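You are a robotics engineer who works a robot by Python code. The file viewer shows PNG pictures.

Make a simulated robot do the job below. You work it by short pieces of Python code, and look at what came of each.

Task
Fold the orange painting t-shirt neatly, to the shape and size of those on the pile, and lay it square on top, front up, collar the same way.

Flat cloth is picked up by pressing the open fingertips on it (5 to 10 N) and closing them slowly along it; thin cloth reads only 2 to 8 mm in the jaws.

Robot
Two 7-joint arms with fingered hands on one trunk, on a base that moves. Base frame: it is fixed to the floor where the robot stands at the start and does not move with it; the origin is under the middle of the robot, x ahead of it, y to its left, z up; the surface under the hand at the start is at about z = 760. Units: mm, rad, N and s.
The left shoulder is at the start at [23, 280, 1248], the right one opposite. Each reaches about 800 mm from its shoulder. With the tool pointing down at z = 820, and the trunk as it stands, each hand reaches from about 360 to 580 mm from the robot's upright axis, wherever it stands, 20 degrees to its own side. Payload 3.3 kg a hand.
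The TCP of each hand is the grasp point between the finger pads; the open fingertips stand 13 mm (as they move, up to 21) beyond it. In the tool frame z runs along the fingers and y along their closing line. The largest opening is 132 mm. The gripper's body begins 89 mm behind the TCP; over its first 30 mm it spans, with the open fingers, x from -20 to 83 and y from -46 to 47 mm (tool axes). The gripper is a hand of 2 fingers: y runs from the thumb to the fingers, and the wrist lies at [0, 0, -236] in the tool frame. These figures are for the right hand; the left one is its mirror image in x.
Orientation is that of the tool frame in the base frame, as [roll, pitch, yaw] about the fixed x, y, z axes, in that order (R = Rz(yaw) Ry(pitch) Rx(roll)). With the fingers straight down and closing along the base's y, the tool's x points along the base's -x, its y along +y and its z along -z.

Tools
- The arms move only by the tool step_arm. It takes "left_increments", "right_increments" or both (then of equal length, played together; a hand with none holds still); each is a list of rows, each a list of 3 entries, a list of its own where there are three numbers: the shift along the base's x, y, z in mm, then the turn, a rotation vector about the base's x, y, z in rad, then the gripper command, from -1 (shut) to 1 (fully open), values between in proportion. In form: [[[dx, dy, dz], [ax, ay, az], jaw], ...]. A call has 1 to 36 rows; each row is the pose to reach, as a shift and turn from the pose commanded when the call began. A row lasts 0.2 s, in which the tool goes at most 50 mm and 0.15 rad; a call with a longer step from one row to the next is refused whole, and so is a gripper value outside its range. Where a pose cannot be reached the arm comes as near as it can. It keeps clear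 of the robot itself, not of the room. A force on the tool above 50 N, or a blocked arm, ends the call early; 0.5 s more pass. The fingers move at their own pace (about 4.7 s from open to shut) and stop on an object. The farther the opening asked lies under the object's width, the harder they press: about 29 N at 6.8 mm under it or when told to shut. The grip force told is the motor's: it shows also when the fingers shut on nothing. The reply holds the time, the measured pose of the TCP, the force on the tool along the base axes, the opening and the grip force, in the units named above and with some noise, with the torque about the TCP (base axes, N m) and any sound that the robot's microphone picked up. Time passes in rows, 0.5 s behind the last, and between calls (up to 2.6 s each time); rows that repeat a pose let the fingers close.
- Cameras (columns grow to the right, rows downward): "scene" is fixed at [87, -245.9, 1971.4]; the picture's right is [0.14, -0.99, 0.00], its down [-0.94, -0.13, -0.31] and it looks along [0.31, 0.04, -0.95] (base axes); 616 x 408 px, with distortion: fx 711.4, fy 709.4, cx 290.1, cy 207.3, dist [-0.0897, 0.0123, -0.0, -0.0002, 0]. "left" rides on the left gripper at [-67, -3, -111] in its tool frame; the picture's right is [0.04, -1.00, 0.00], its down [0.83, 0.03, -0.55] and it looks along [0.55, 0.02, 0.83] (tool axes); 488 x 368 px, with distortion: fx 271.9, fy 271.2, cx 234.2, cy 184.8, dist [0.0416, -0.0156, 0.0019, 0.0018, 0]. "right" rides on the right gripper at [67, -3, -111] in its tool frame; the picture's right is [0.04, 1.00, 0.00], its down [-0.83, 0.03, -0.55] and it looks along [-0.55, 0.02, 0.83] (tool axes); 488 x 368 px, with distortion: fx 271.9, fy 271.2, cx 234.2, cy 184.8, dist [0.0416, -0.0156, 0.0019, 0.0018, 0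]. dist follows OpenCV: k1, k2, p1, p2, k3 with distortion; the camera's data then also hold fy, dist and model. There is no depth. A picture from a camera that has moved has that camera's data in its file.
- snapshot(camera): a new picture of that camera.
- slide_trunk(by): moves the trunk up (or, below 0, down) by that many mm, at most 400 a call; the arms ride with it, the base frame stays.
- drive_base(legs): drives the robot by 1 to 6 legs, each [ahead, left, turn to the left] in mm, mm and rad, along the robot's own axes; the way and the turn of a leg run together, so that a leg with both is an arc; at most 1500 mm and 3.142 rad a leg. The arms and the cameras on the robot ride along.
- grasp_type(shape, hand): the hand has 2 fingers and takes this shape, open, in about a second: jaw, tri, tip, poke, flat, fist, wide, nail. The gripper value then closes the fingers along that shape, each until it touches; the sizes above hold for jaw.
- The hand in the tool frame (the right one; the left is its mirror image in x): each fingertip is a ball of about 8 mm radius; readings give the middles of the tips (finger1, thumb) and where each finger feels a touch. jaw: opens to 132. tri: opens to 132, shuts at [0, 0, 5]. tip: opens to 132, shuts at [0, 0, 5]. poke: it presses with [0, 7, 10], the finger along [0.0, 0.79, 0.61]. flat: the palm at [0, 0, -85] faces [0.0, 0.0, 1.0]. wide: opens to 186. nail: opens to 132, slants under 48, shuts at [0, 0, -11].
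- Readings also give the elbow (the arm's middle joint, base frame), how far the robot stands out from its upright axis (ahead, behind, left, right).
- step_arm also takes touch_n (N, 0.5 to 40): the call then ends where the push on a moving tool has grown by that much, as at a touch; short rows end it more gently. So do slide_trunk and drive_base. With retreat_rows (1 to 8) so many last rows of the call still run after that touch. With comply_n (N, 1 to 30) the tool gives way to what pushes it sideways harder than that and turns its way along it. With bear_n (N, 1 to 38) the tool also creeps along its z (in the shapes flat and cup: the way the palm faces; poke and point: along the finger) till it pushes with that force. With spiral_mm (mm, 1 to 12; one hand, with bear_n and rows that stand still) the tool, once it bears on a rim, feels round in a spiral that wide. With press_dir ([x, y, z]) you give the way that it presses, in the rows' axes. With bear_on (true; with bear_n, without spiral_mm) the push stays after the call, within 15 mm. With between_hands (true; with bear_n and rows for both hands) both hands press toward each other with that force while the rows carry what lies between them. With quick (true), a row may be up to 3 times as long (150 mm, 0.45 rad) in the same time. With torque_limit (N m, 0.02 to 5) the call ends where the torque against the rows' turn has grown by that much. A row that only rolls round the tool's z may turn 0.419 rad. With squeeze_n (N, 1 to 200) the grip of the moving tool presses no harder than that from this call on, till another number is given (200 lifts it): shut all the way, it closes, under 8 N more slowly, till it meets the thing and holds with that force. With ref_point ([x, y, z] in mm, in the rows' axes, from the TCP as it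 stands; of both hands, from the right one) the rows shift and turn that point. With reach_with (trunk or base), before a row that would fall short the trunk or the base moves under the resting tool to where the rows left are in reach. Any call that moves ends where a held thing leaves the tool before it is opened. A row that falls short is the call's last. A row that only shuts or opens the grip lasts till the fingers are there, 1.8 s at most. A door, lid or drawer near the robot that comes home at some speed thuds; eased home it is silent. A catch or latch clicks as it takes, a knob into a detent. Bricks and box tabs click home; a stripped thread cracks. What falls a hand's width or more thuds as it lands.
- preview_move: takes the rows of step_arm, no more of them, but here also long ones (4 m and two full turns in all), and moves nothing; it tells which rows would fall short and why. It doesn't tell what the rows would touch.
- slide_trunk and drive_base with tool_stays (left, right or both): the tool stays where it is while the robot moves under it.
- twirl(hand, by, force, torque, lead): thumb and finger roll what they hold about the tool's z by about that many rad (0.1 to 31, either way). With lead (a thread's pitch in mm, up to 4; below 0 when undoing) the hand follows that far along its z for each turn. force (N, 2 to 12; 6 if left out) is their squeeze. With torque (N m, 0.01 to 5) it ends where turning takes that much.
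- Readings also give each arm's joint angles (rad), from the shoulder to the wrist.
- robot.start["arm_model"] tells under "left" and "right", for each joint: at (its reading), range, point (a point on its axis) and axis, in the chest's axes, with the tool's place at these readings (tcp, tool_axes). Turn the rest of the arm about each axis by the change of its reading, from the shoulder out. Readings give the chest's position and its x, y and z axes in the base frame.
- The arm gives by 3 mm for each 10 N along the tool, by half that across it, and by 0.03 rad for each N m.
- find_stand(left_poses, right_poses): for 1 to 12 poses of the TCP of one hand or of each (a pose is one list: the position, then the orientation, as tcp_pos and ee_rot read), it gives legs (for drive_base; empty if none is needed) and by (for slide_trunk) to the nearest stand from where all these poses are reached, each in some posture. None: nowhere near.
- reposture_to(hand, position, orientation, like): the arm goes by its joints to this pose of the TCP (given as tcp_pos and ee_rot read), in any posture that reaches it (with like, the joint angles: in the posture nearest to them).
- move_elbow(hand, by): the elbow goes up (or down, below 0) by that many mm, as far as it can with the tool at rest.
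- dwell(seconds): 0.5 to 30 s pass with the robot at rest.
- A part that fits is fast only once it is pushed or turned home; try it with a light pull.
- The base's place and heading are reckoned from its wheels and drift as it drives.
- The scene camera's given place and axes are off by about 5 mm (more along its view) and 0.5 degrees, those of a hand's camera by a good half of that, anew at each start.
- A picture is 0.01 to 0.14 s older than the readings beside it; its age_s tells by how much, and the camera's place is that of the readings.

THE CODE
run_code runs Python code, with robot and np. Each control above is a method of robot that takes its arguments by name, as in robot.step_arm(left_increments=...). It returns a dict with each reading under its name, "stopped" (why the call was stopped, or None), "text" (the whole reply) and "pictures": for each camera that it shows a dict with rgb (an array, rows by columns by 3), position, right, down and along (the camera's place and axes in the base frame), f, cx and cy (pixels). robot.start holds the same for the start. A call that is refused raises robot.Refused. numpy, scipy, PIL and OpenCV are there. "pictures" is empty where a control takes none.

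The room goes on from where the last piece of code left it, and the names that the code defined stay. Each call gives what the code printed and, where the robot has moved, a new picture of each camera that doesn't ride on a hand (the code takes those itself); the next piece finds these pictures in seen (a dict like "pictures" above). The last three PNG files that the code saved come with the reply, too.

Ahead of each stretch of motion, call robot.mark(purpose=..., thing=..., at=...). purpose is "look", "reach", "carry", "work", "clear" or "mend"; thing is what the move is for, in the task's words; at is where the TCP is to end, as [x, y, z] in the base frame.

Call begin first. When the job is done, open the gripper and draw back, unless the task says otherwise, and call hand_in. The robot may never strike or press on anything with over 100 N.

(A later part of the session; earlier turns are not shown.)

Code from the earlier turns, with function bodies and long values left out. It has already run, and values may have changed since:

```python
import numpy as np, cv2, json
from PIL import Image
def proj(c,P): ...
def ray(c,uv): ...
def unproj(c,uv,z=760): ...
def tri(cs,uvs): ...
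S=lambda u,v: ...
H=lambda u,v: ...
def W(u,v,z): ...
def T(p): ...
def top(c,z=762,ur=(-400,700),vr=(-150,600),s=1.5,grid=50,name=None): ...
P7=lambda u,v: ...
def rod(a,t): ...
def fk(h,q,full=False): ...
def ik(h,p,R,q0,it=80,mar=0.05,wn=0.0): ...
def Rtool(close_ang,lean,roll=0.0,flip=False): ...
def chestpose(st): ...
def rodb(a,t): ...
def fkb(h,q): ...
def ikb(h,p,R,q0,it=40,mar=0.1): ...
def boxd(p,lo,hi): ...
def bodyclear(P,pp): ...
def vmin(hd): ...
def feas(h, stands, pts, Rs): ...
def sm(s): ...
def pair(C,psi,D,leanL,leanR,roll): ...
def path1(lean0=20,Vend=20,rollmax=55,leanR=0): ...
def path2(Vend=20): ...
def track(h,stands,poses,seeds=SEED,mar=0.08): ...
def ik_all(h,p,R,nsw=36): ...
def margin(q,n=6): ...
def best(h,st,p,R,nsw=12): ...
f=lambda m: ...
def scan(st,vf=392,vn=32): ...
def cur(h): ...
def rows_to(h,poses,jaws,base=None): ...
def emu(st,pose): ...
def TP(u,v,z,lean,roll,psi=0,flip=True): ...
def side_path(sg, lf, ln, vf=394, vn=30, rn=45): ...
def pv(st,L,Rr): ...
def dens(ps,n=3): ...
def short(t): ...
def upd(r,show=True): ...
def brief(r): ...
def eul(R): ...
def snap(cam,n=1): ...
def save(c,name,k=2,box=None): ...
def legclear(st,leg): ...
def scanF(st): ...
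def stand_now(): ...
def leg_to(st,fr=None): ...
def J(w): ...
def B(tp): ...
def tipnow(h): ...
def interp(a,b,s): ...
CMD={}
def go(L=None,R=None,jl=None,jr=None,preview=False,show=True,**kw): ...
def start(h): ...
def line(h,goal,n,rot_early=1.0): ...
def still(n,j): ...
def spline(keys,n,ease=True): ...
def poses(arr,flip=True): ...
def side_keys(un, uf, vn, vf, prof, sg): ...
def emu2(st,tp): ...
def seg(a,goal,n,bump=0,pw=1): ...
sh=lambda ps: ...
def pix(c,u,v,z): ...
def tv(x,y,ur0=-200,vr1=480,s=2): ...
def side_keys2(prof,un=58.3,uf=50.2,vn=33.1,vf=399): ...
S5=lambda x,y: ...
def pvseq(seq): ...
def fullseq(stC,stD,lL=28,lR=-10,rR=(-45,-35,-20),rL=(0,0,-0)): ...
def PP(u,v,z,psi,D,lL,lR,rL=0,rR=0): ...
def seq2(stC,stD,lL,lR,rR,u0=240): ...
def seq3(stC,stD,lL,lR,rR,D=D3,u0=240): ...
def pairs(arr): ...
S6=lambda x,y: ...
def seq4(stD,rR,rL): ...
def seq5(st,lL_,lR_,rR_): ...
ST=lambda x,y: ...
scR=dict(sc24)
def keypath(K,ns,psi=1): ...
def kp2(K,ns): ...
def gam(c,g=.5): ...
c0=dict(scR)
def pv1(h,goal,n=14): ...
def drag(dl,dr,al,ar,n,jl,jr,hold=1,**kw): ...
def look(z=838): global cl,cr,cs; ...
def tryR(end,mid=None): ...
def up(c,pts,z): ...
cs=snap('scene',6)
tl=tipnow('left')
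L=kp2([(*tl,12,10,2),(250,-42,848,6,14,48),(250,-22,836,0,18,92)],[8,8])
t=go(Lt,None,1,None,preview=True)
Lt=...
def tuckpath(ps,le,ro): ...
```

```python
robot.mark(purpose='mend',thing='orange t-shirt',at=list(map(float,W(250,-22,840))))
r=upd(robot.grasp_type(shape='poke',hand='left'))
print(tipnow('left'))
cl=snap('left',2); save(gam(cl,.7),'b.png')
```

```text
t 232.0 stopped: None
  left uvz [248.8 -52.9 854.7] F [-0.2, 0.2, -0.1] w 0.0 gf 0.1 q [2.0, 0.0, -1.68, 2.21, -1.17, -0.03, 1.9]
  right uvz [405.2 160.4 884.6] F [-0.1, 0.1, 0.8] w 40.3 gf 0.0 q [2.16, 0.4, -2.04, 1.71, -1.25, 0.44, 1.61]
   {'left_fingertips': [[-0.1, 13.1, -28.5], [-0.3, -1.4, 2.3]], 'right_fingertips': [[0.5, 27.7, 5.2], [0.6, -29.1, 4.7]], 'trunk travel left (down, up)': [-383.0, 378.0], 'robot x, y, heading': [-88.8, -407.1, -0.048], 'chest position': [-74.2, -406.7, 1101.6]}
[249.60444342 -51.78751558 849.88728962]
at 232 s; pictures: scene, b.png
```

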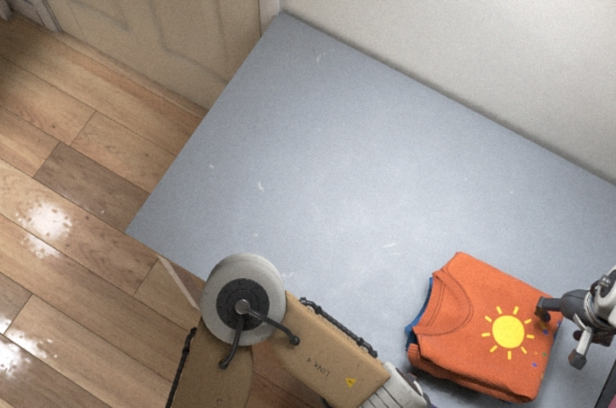

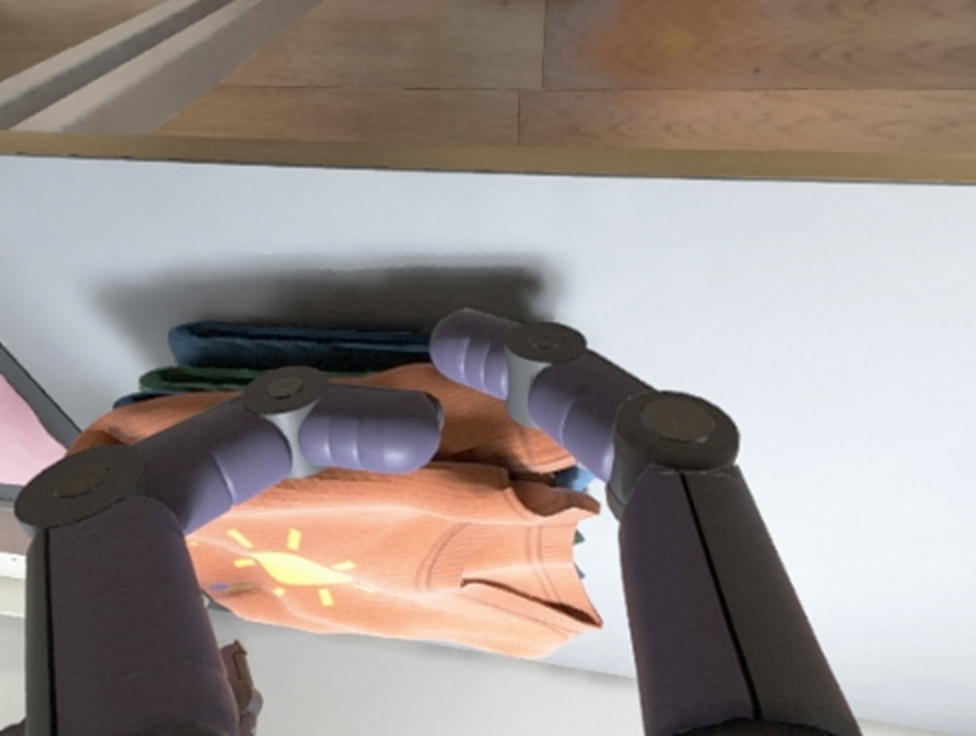

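```python
CMD.clear()
tl=tipnow('left')
L=kp2([(*tl,12,10,2),(251,-40,846,6,14,36),(252,-14,835,0,18,68),(252,6,833,0,18,70)],[6,6,4])
t=go(L,None,1,None,preview=True); print(t)
if 'fall short' not in t:
    robot.mark(purpose='mend',thing='orange t-shirt',at=list(map(float,L[-1][0])))
    r=go(L,None,1,None)
    print(tipnow('left'))
    look()
    cl=snap('left',5); save(gam(cl,.6),'b.png')
```

```text
every row is in reach
t 235.6 stopped: None
  left uvz [252.2   4.8 837.8] F [-0.4, 0.2, 0.0] w 0.0 gf 0.0 q [1.91, -0.08, -1.7, 1.96, -1.26, -0.11, 2.92]
  right uvz [405.3 160.6 884.6] F [-0.1, 0.1, 0.8] w 40.3 gf 0.1 q [2.16, 0.4, -2.04, 1.71, -1.25, 0.44, 1.61]
   {'left_fingertips': [[0.2, 11.4, -32.5], [-0.3, 0.1, 4.8]], 'right_fingertips': [[0.5, 27.7, 5.2], [0.6, -29.1, 4.7]], "left joints allow a turn about the tool's z of": [4.887, 0.0], 'trunk travel left (down, up)': [-383.0, 378.0], 'robot x, y, heading': [-88.8, -407.1, -0.048], 'chest position': [-73.9, -406.9, 1101.2]}
[252.72627467   6.24317396 833.03619025]
at 236 s; pictures: scene, c.png, a.png, b.png
```

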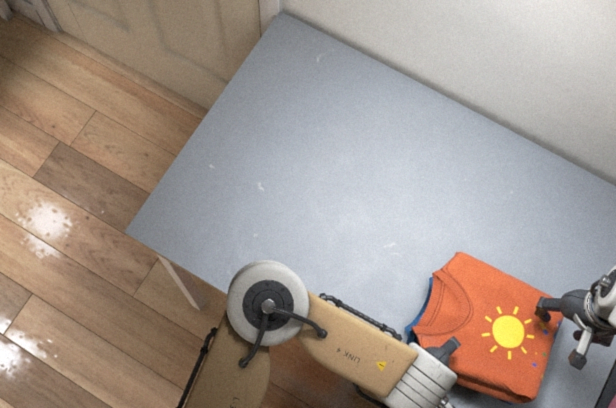

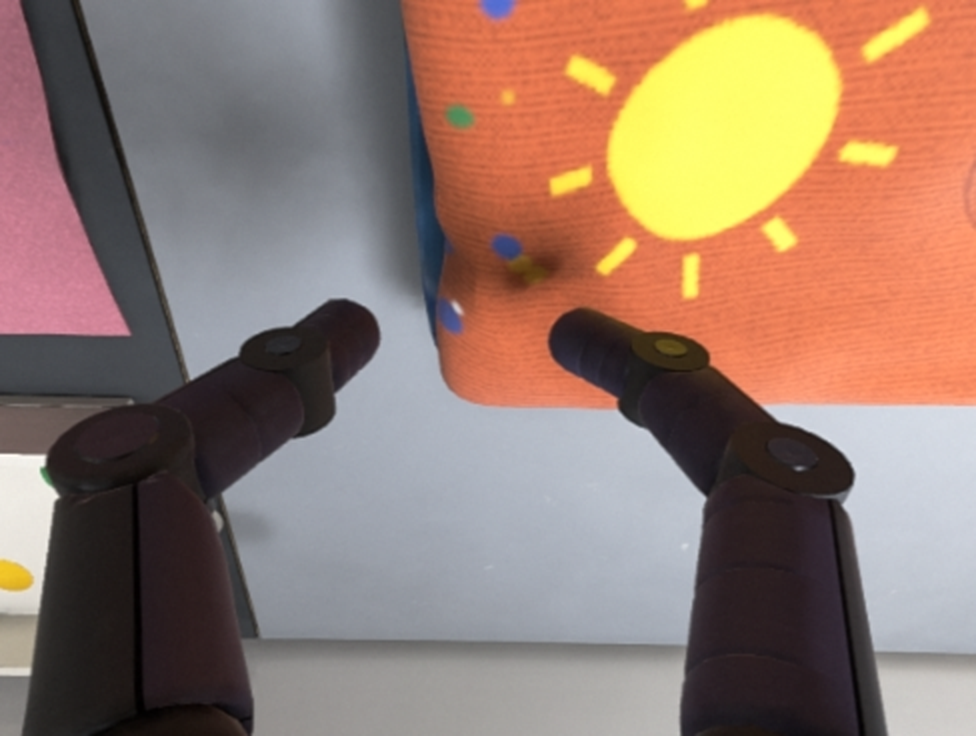

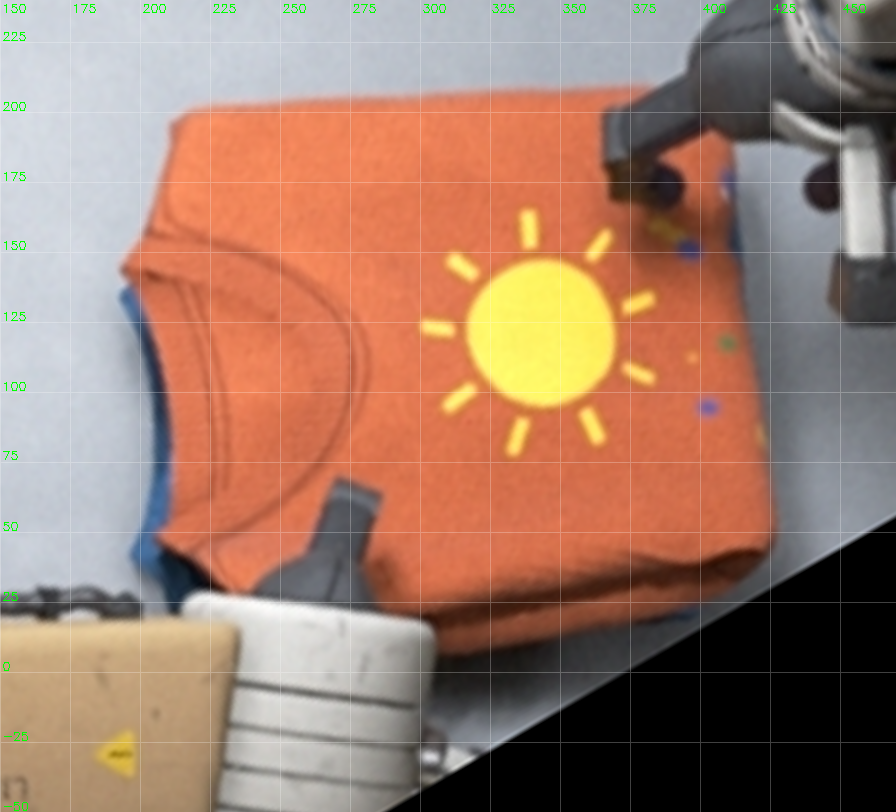

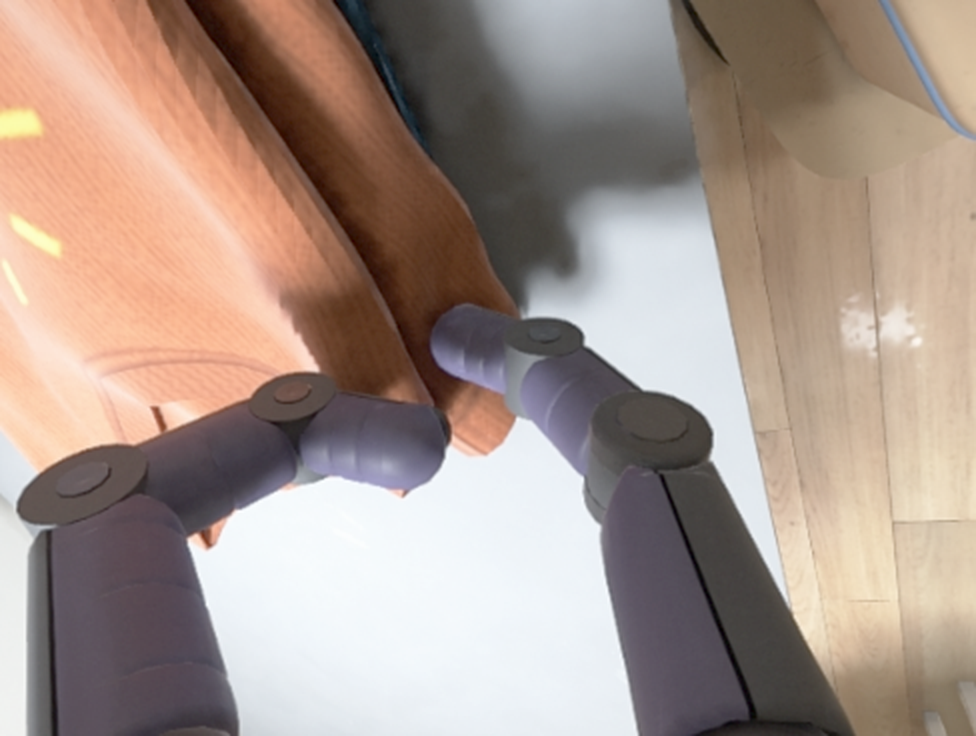

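```python
L=kp2([(252,6,833,0,18,70),(252,30,833.5,0,18,70)],[6])
robot.mark(purpose='mend',thing='orange t-shirt',at=list(map(float,L[-1][0])))
r=go(L,None,1,None)
print(tipnow('left'))
look()
cl=snap('left',5); save(gam(cl,.6),'b.png')
```

```text
t 237.2 stopped: None
  left uvz [251.9  28.  838.2] F [-1.4, 0.9, 0.9] w 0.0 gf 0.1 q [1.9, -0.08, -1.71, 1.85, -1.24, -0.09, 2.81]
  right uvz [405.2 160.4 884.6] F [-0.2, -0.1, 0.9] w 40.3 gf 0.0 q [2.16, 0.4, -2.04, 1.71, -1.25, 0.44, 1.61]
   {'left_fingertips': [[0.2, 11.4, -32.5], [-0.3, 0.1, 4.8]], 'right_fingertips': [[0.5, 27.7, 5.2], [0.6, -29.1, 4.7]], "left joints allow a turn about the tool's z of": [3.84, -0.175], 'trunk travel left (down, up)': [-383.0, 378.0], 'robot x, y, heading': [-88.8, -407.1, -0.048], 'chest position': [-74.1, -406.8, 1101.2]}
[252.47548435  29.46966502 833.43619978]
at 237 s; pictures: scene, c.png, a.png, b.png
```

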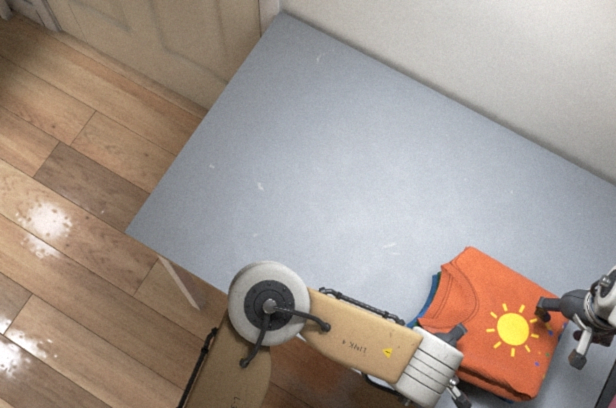

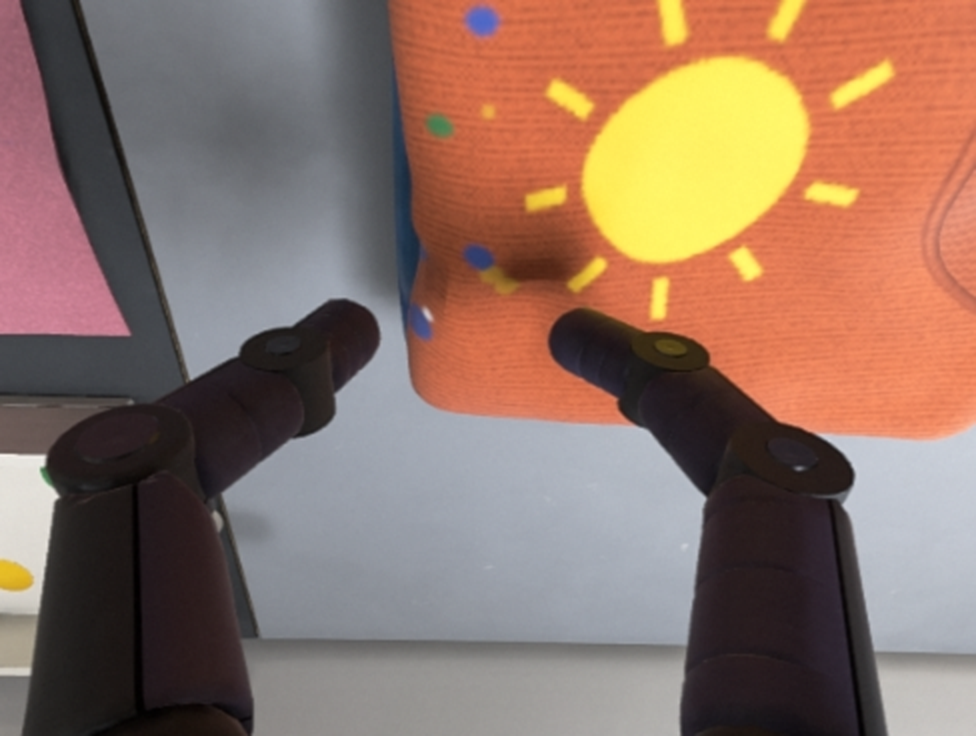

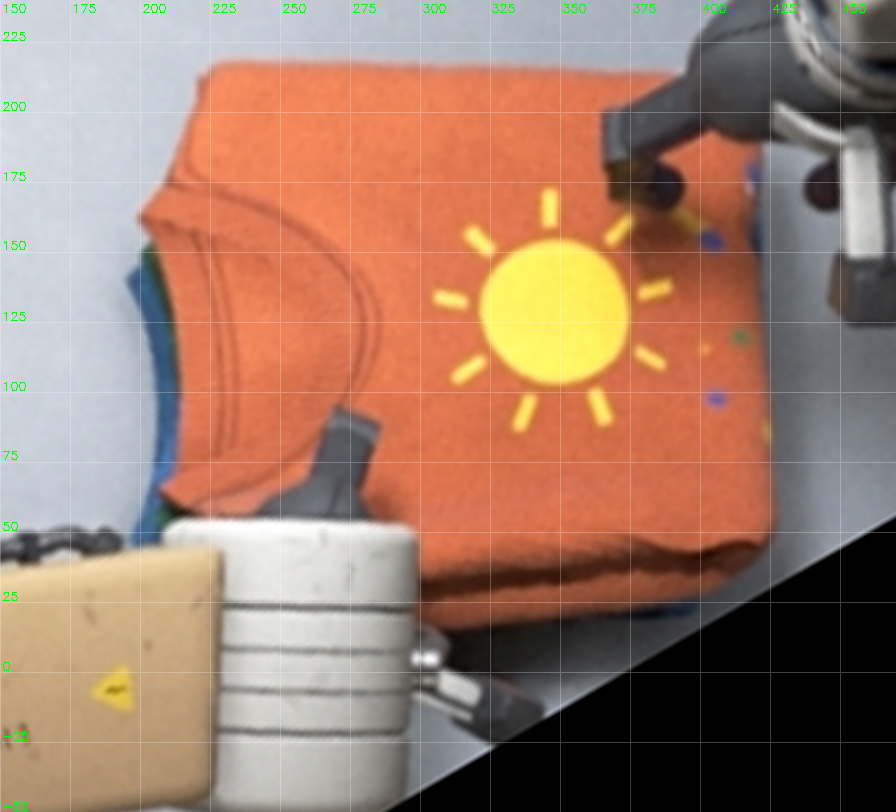

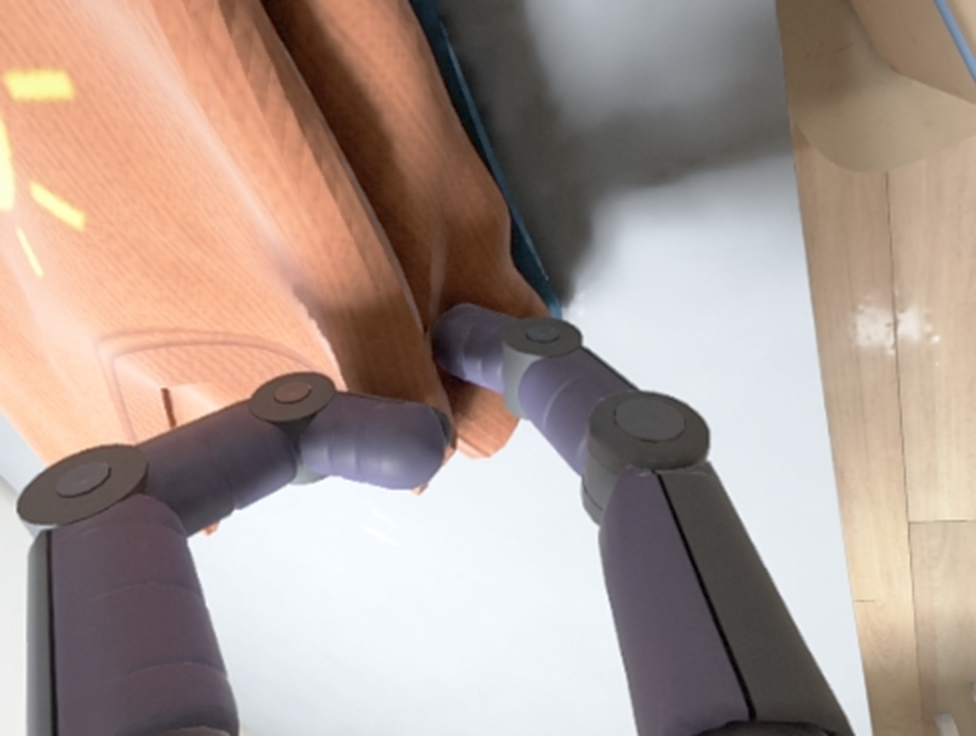

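```python
cs=snap('scene',6); c=dict(scR); c['rgb']=cs['rgb']
Image.fromarray(np.vstack([top(gam(c,.6),820,(170,450),(-20,70),3.5,25),top(gam(cl,.6),820,(170,450),(-20,70),3.5,25),top(gam(cl,.5),764,(170,450),(-20,70),3.5,25)])).save('b.png')
a=top(gam(c0,.7),790,(170,260),(20,240),4,25); b=top(gam(c,.7),790,(170,260),(20,240),4,25)
Image.fromarray(np.hstack([a,b])).save('a.png')
```

```text
at 237 s; pictures: b.png, a.png
```

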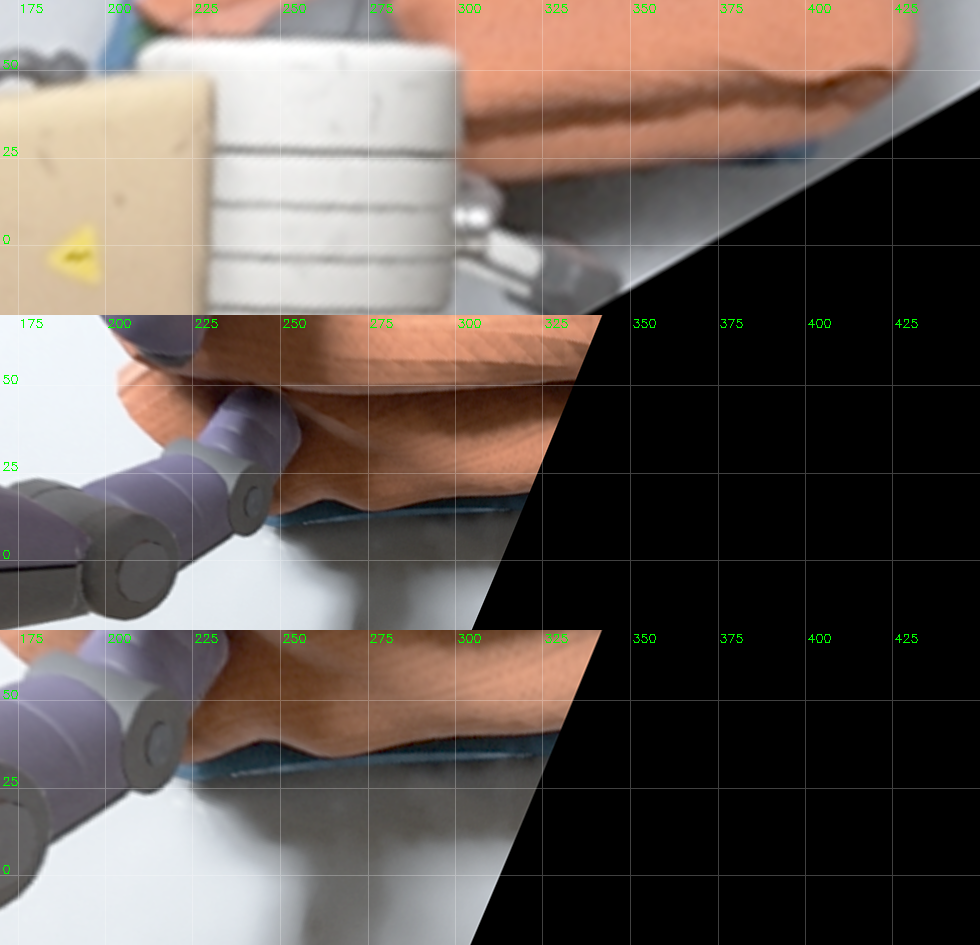

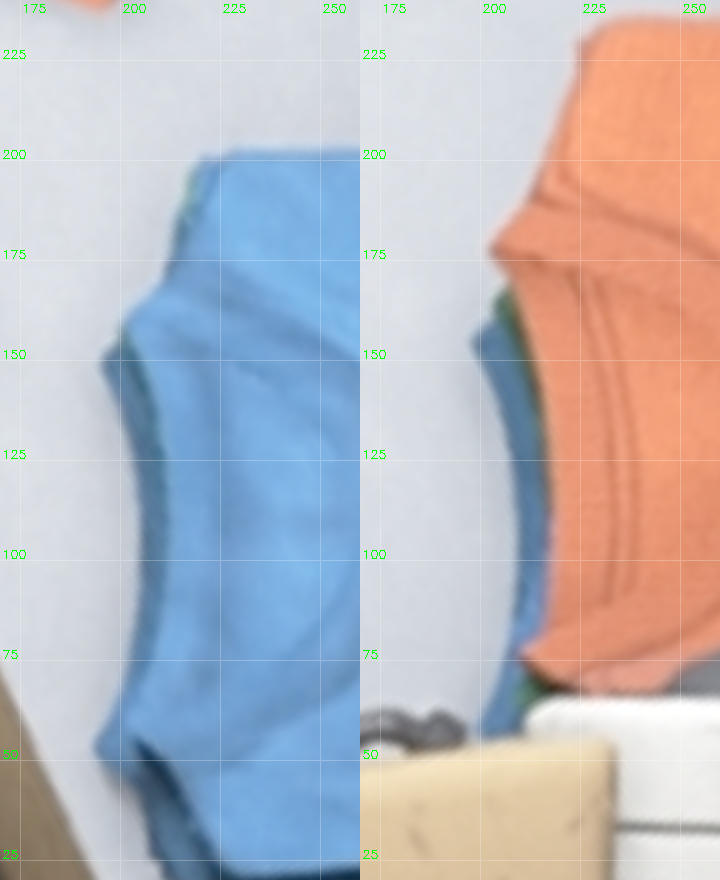

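```python
CMD.pop('right',None)
tr=tipnow('right')
R=kp2([(*tr,0,0,-179),(340,165,884,-10,0,-135),(272,165,866,-21,0,-93),(266,165,846,-22,0,-90),(265,165,838.5,-22,0,-90)],[8,7,3,4])
t=go(None,R,None,-1,preview=True); print(t)
if 'fall short' not in t:
    robot.mark(purpose='mend',thing='orange t-shirt',at=list(map(float,R[-1][0])))
    r=go(None,R,None,-1)
    print(tipnow('right'))
    look()
    cl=snap('left',5); save(gam(cl,.6),'b.png'); cr=snap('right',3); save(gam(cr,.7),'c.png')
```

```text
every row is in reach
t 242.0 stopped: None
  left uvz [251.9  28.1 838.1] F [-0.9, 0.5, 0.6] w 0.0 gf 0.1 q [1.9, -0.08, -1.71, 1.86, -1.24, -0.09, 2.81]
  right uvz [267.1 164.5 843.7] F [0.6, -0.6, 2.7] w 0.0 gf 28.7 q [2.03, 0.29, -2.13, 1.62, -0.72, 0.3, 0.21]
   {'left_fingertips': [[0.2, 11.4, -32.5], [-0.3, 0.1, 4.8]], 'right_fingertips': [[0.2, 6.3, 3.9], [0.3, -3.7, 3.9]], "right joints allow a turn about the tool's z of": [3.142, -3.316], 'trunk travel left (down, up)': [-383.0, 378.0], 'robot x, y, heading': [-88.8, -407.1, -0.048], 'chest position': [-74.0, -406.7, 1100.8]}
[265.27349585 164.54029228 839.06042525]
at 242 s; pictures: scene, a.png, b.png, c.png
```

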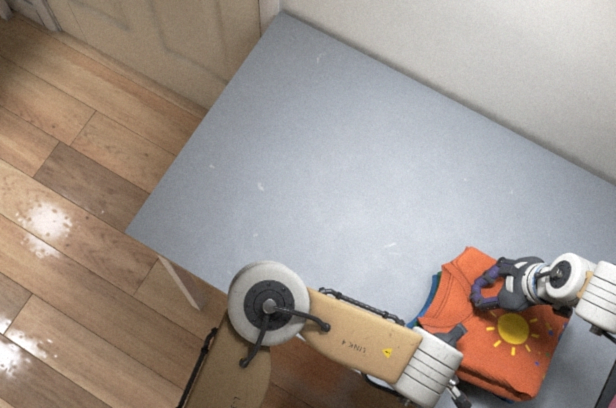

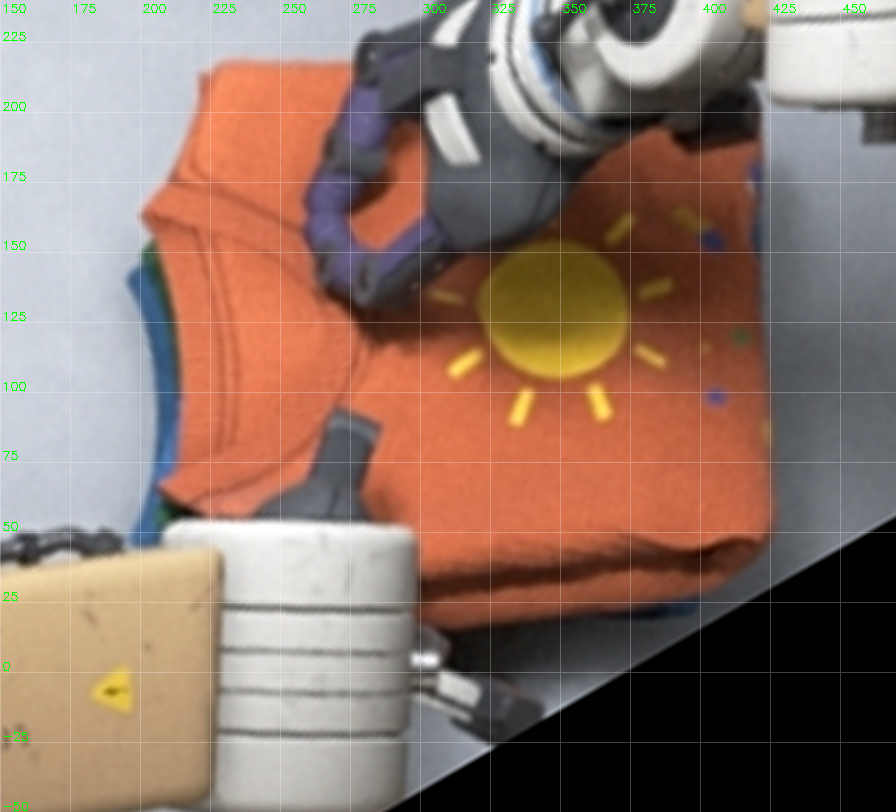

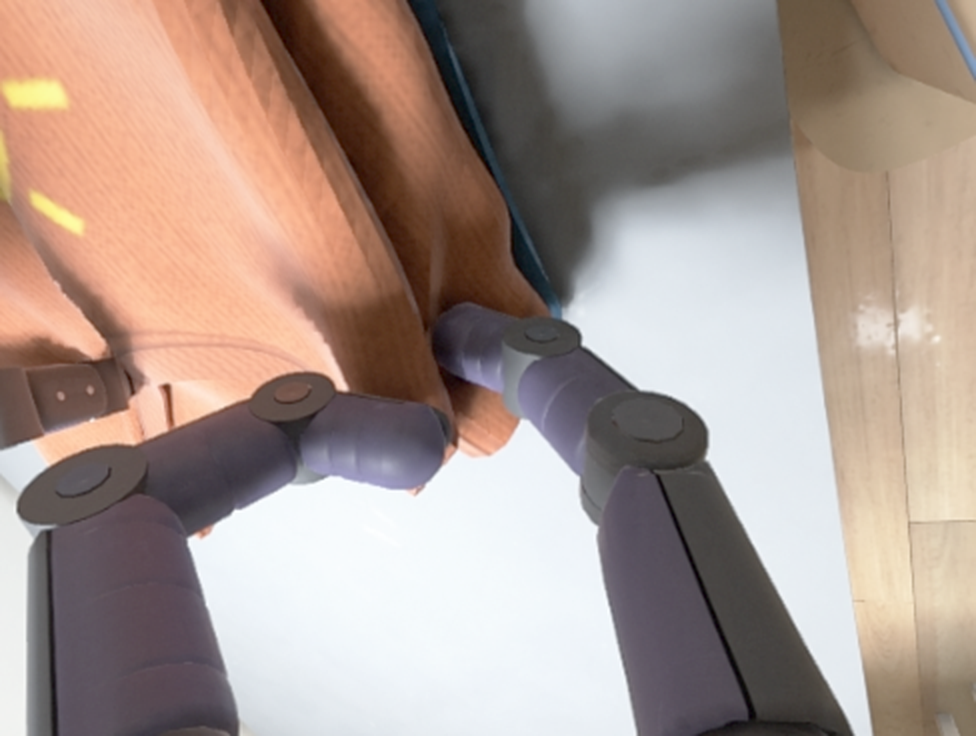

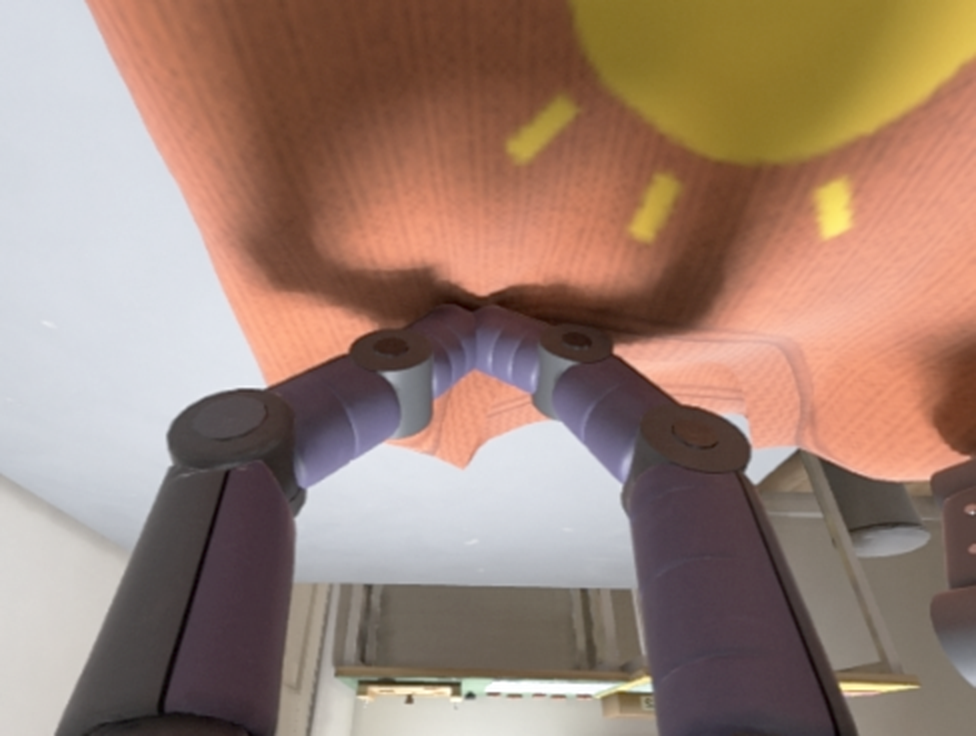

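```python
robot.mark(purpose='mend',thing='orange t-shirt',at=list(map(float,W(252,42,838))))
r=drag((0,13,-0.5),(-1,-6,0),0,0,7,1,-1,hold=0)
look()
cl=snap('left',5); save(gam(cl,.6),'b.png'); cr=snap('right',3); save(gam(cr,.7),'c.png')
```

```text
t 243.9 stopped: None
  left uvz [252.   40.5 838.7] F [-2.1, 0.7, 2.8] w 0.0 gf 0.1 q [1.91, -0.09, -1.74, 1.8, -1.2, -0.06, 2.77]
  right uvz [266.  159.3 844. ] F [1.4, -0.6, 2.0] w 0.0 gf 29.2 q [2.04, 0.29, -2.13, 1.64, -0.72, 0.29, 0.23]
   {'left_fingertips': [[0.2, 11.4, -32.5], [-0.8, 1.5, 5.6]], 'right_fingertips': [[0.2, 6.3, 3.9], [0.3, -3.7, 3.9]], "left joints allow a turn about the tool's z of": [3.491, -0.349], "right joints allow a turn about the tool's z of": [3.142, -3.316], 'trunk travel left (down, up)': [-383.0, 378.0], 'robot x, y, heading': [-88.8, -407.1, -0.048], 'chest position': [-74.1, -406.7, 1100.5]}
tips [252.5  42.  833.9] [264.1 159.3 839.4] None None
at 244 s; pictures: scene, a.png, b.png, c.png
```

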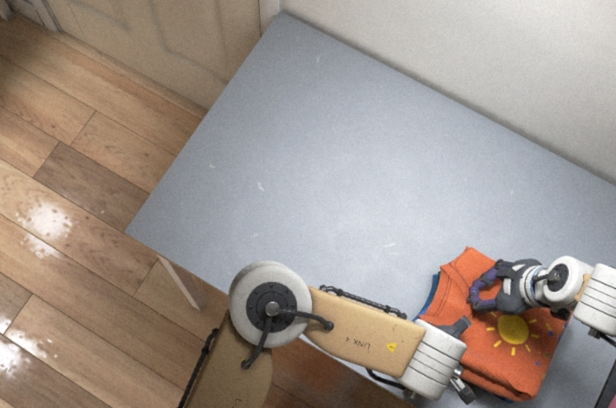

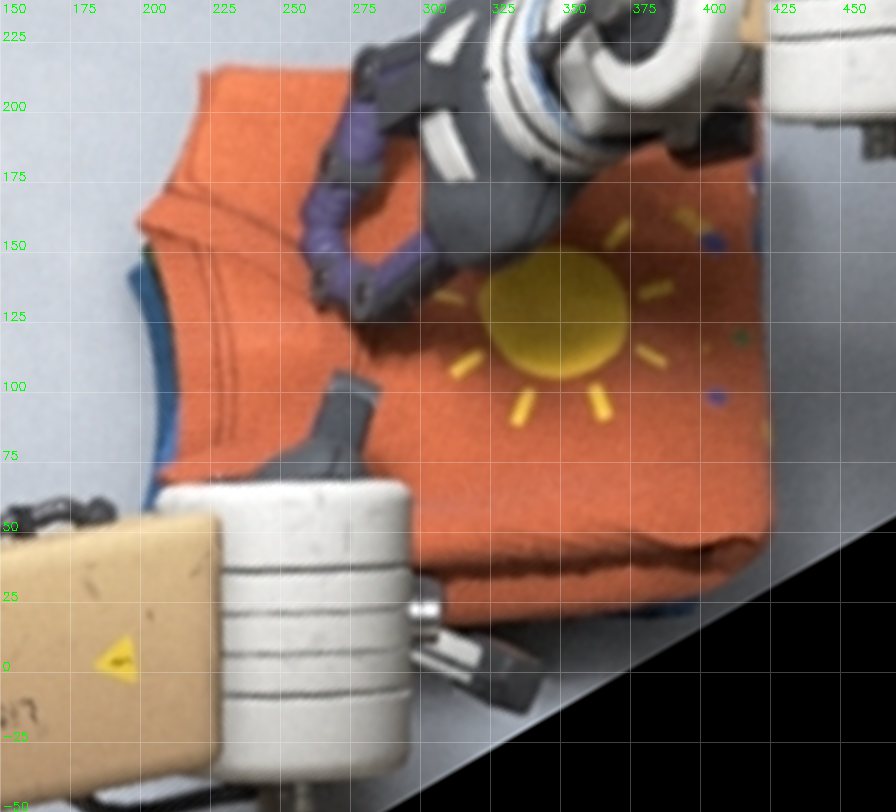

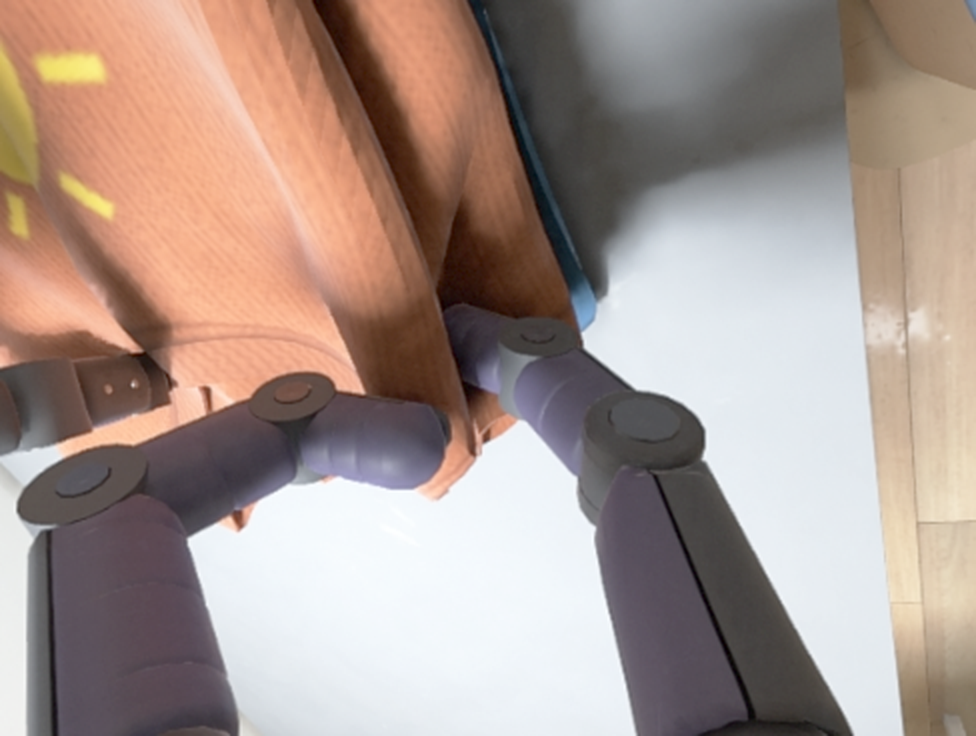

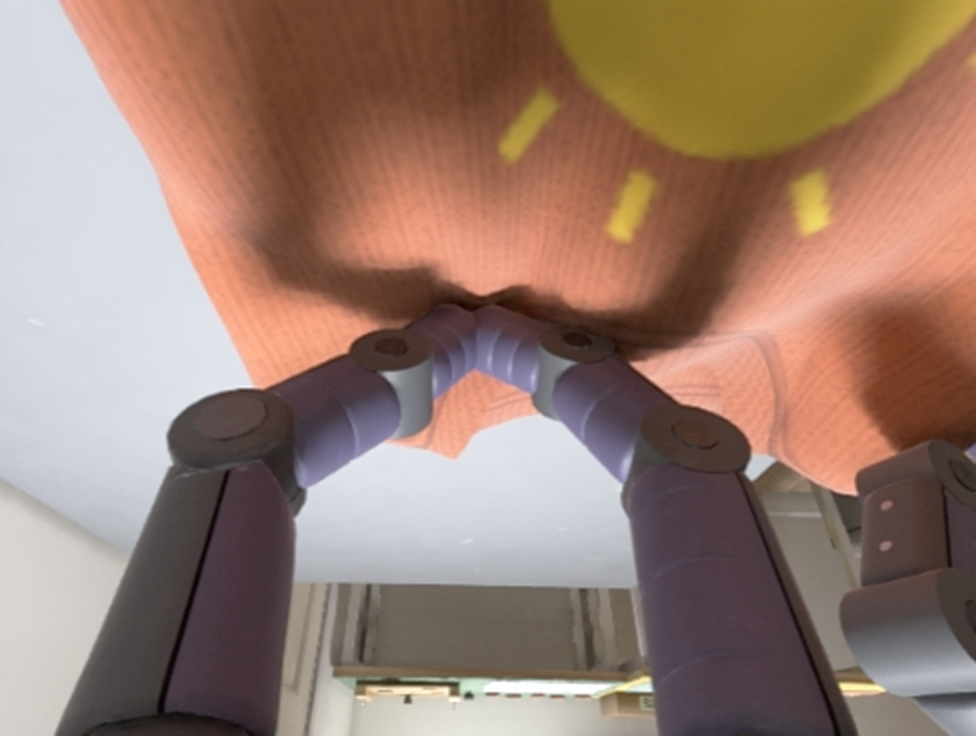

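```python
c=dict(scR); c['rgb']=cs['rgb']
Image.fromarray(np.vstack([top(gam(c,.6),820,(170,450),(-20,70),3.5,25),top(gam(cl,.6),820,(170,450),(-20,70),3.5,25),top(gam(cl,.5),764,(170,450),(-20,70),3.5,25)])).save('b.png')
```

```text
at 244 s; pictures: b.png
```

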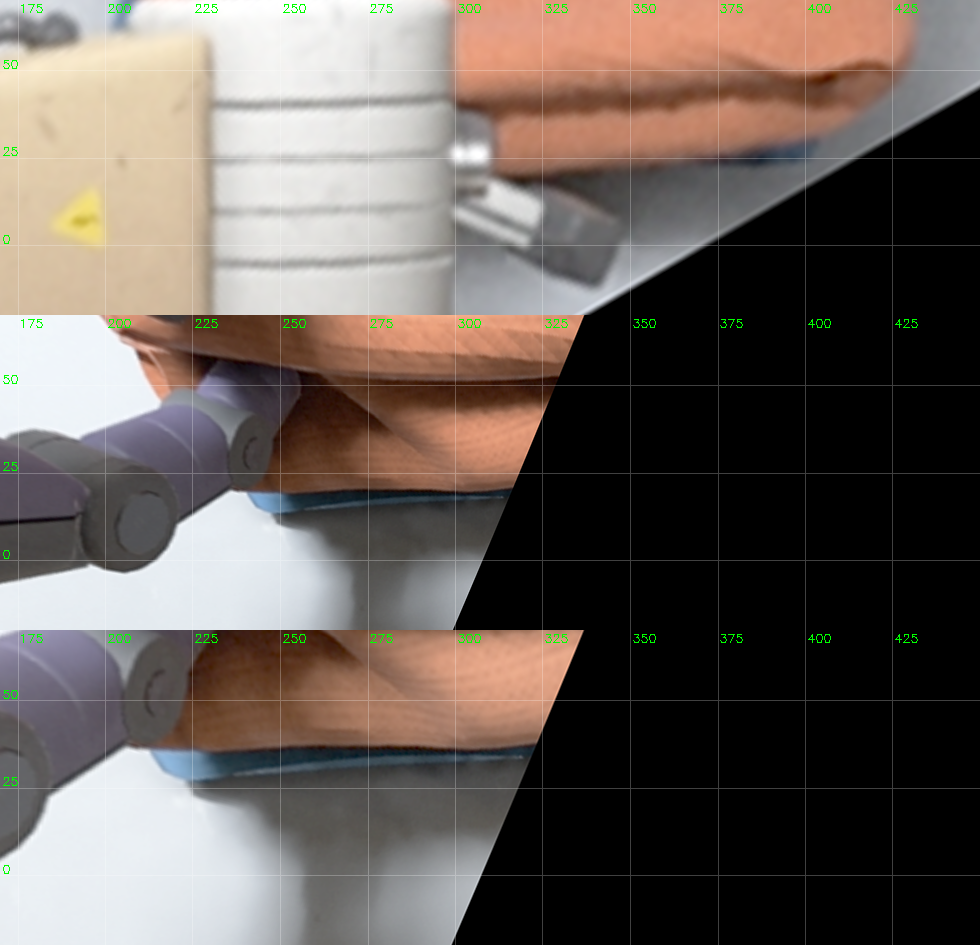

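```python
robot.mark(purpose='mend',thing='orange t-shirt',at=list(map(float,W(254,53,838))))
r=drag((2,12,0),(-1,-7,-0.8),0,0,7,1,-1,hold=0)
look()
cl=snap('left',5); save(gam(cl,.6),'b.png')
c=dict(scR); c['rgb']=cs['rgb']
Image.fromarray(np.vstack([top(gam(c,.6),820,(170,450),(-20,70),3.5,25),top(gam(cl,.6),820,(170,450),(-20,70),3.5,25),top(gam(cl,.5),764,(170,450),(-20,70),3.5,25)])).save('c.png')
```

```text
t 246.1 stopped: None
  left uvz [253.4  52.3 839.1] F [-2.6, 1.5, 4.0] w 0.0 gf 0.2 q [1.91, -0.1, -1.74, 1.73, -1.2, -0.04, 2.72]
  right uvz [264.8 152.1 843.2] F [1.3, -0.8, 2.1] w 0.0 gf 29.3 q [2.04, 0.29, -2.12, 1.66, -0.72, 0.27, 0.25]
   {'left_fingertips': [[0.2, 11.4, -32.5], [0.0, -0.6, 4.8]], 'right_fingertips': [[0.2, 6.3, 3.9], [0.3, -3.7, 3.9]], "left joints allow a turn about the tool's z of": [2.967, -0.349], "right joints allow a turn about the tool's z of": [2.967, -3.491], 'trunk travel left (down, up)': [-383.0, 378.0], 'robot x, y, heading': [-88.8, -407.1, -0.048], 'chest position': [-74.3, -406.5, 1100.5]}
tips [253.9  53.8 834.3] [262.9 152.1 838.6] None None
at 246 s; pictures: scene, a.png, b.png, c.png
```

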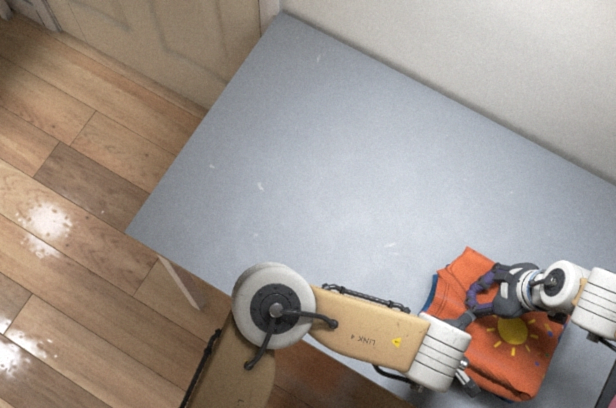

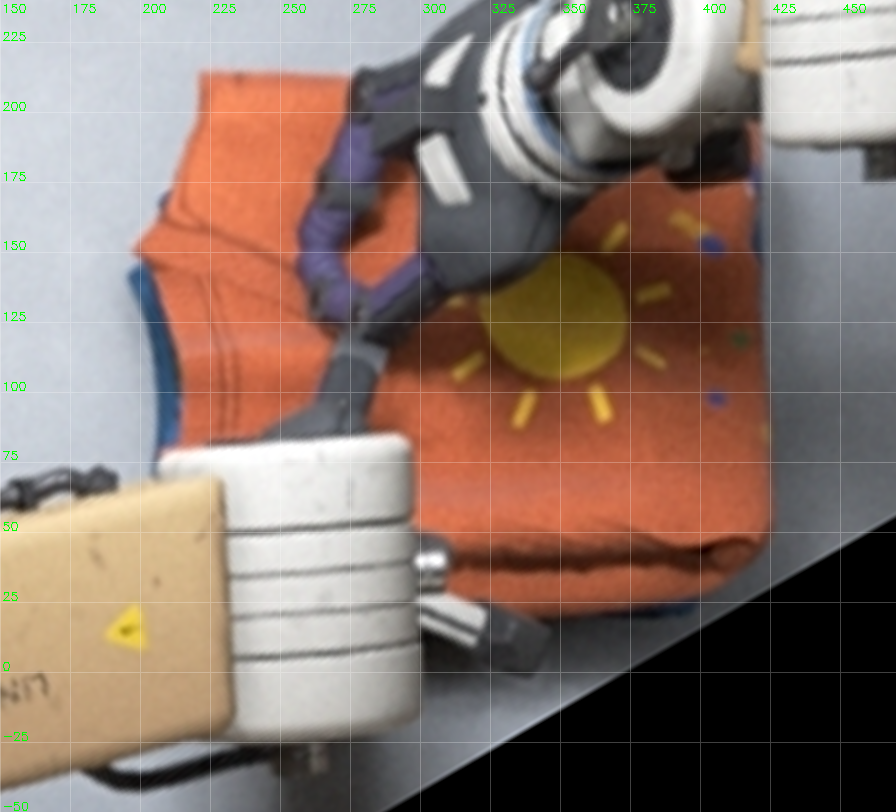

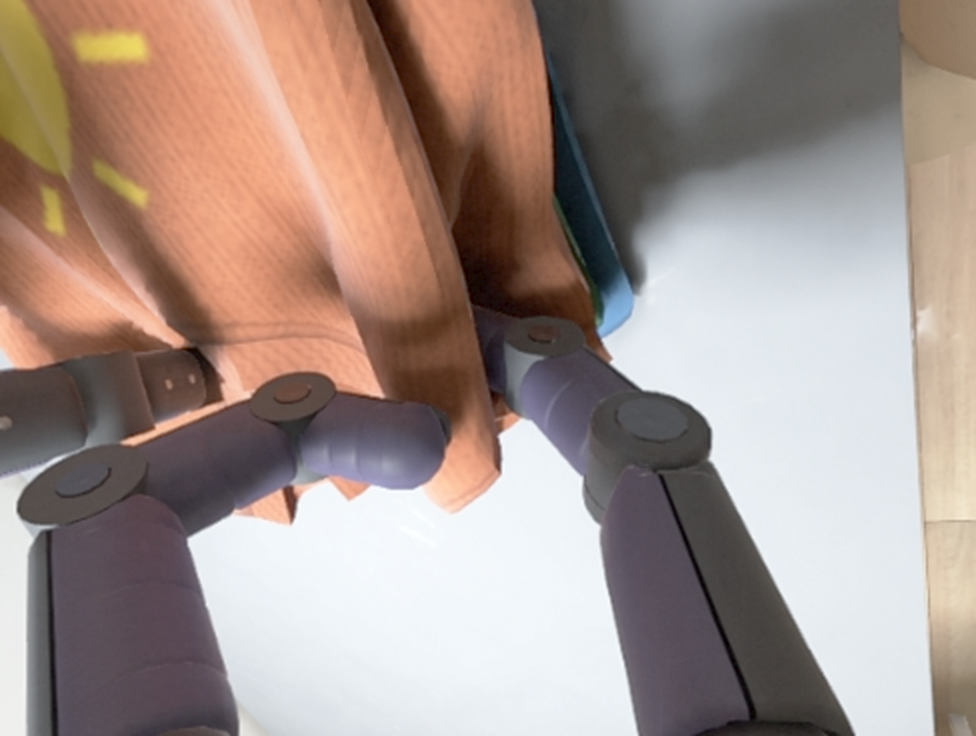

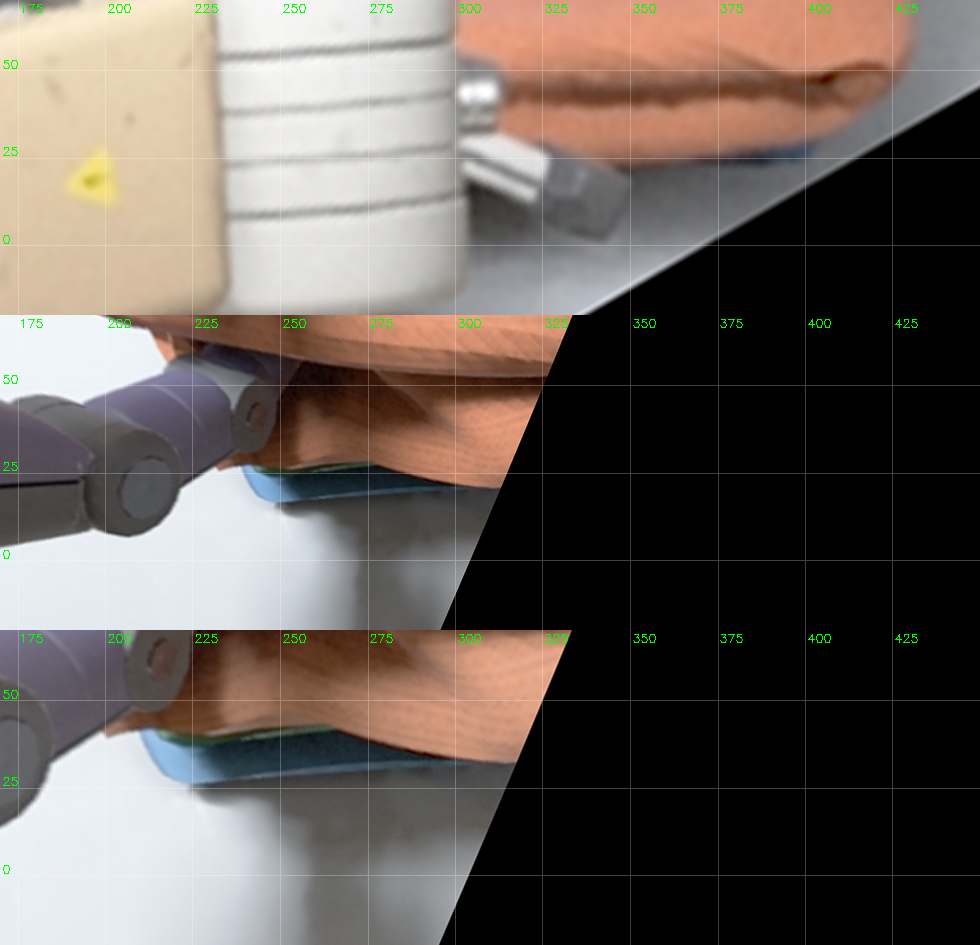

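```python
tl=tipnow('left')
L=kp2([(*tl,0,18,70),(254,53,840,0,18,70),(252,14,841,0,18,69),(248,-26,852,0,17,62)],[3,7,5])
t=go(L,None,1,None,preview=True); print(t)
if 'fall short' not in t:
    robot.mark(purpose='clear',thing='orange t-shirt',at=list(map(float,L[-1][0])))
    r=go(L,None,1,None)
    look()
    cl=snap('left',5); save(gam(cl,.6),'b.png')
    c=dict(scR); c['rgb']=cs['rgb']
    Image.fromarray(np.vstack([top(gam(c,.6),820,(170,450),(-20,70),3.5,25),top(gam(cl,.6),820,(170,450),(-20,70),3.5,25),top(gam(cl,.5),764,(170,450),(-20,70),3.5,25)])).save('c.png')
```

```text
every row is in reach
t 249.4 stopped: None
  left uvz [247.3 -26.  855.8] F [-0.3, 0.4, 0.0] w 0.0 gf 0.1 q [1.95, -0.01, -1.64, 2.12, -1.26, -0.07, 2.89]
  right uvz [264.7 152.2 843.1] F [1.0, -0.9, 2.3] w 0.0 gf 28.6 q [2.04, 0.29, -2.12, 1.66, -0.72, 0.27, 0.25]
   {'left_fingertips': [[0.2, 11.4, -32.5], [0.0, -0.6, 4.8]], 'right_fingertips': [[0.2, 6.3, 3.9], [0.3, -2.9, 3.4]], "left joints allow a turn about the tool's z of": [5.934, -0.175], 'trunk travel left (down, up)': [-383.0, 378.0], 'robot x, y, heading': [-88.8, -407.1, -0.048], 'chest position': [-74.0, -406.4, 1100.5]}
at 249 s; pictures: scene, a.png, b.png, c.png
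```

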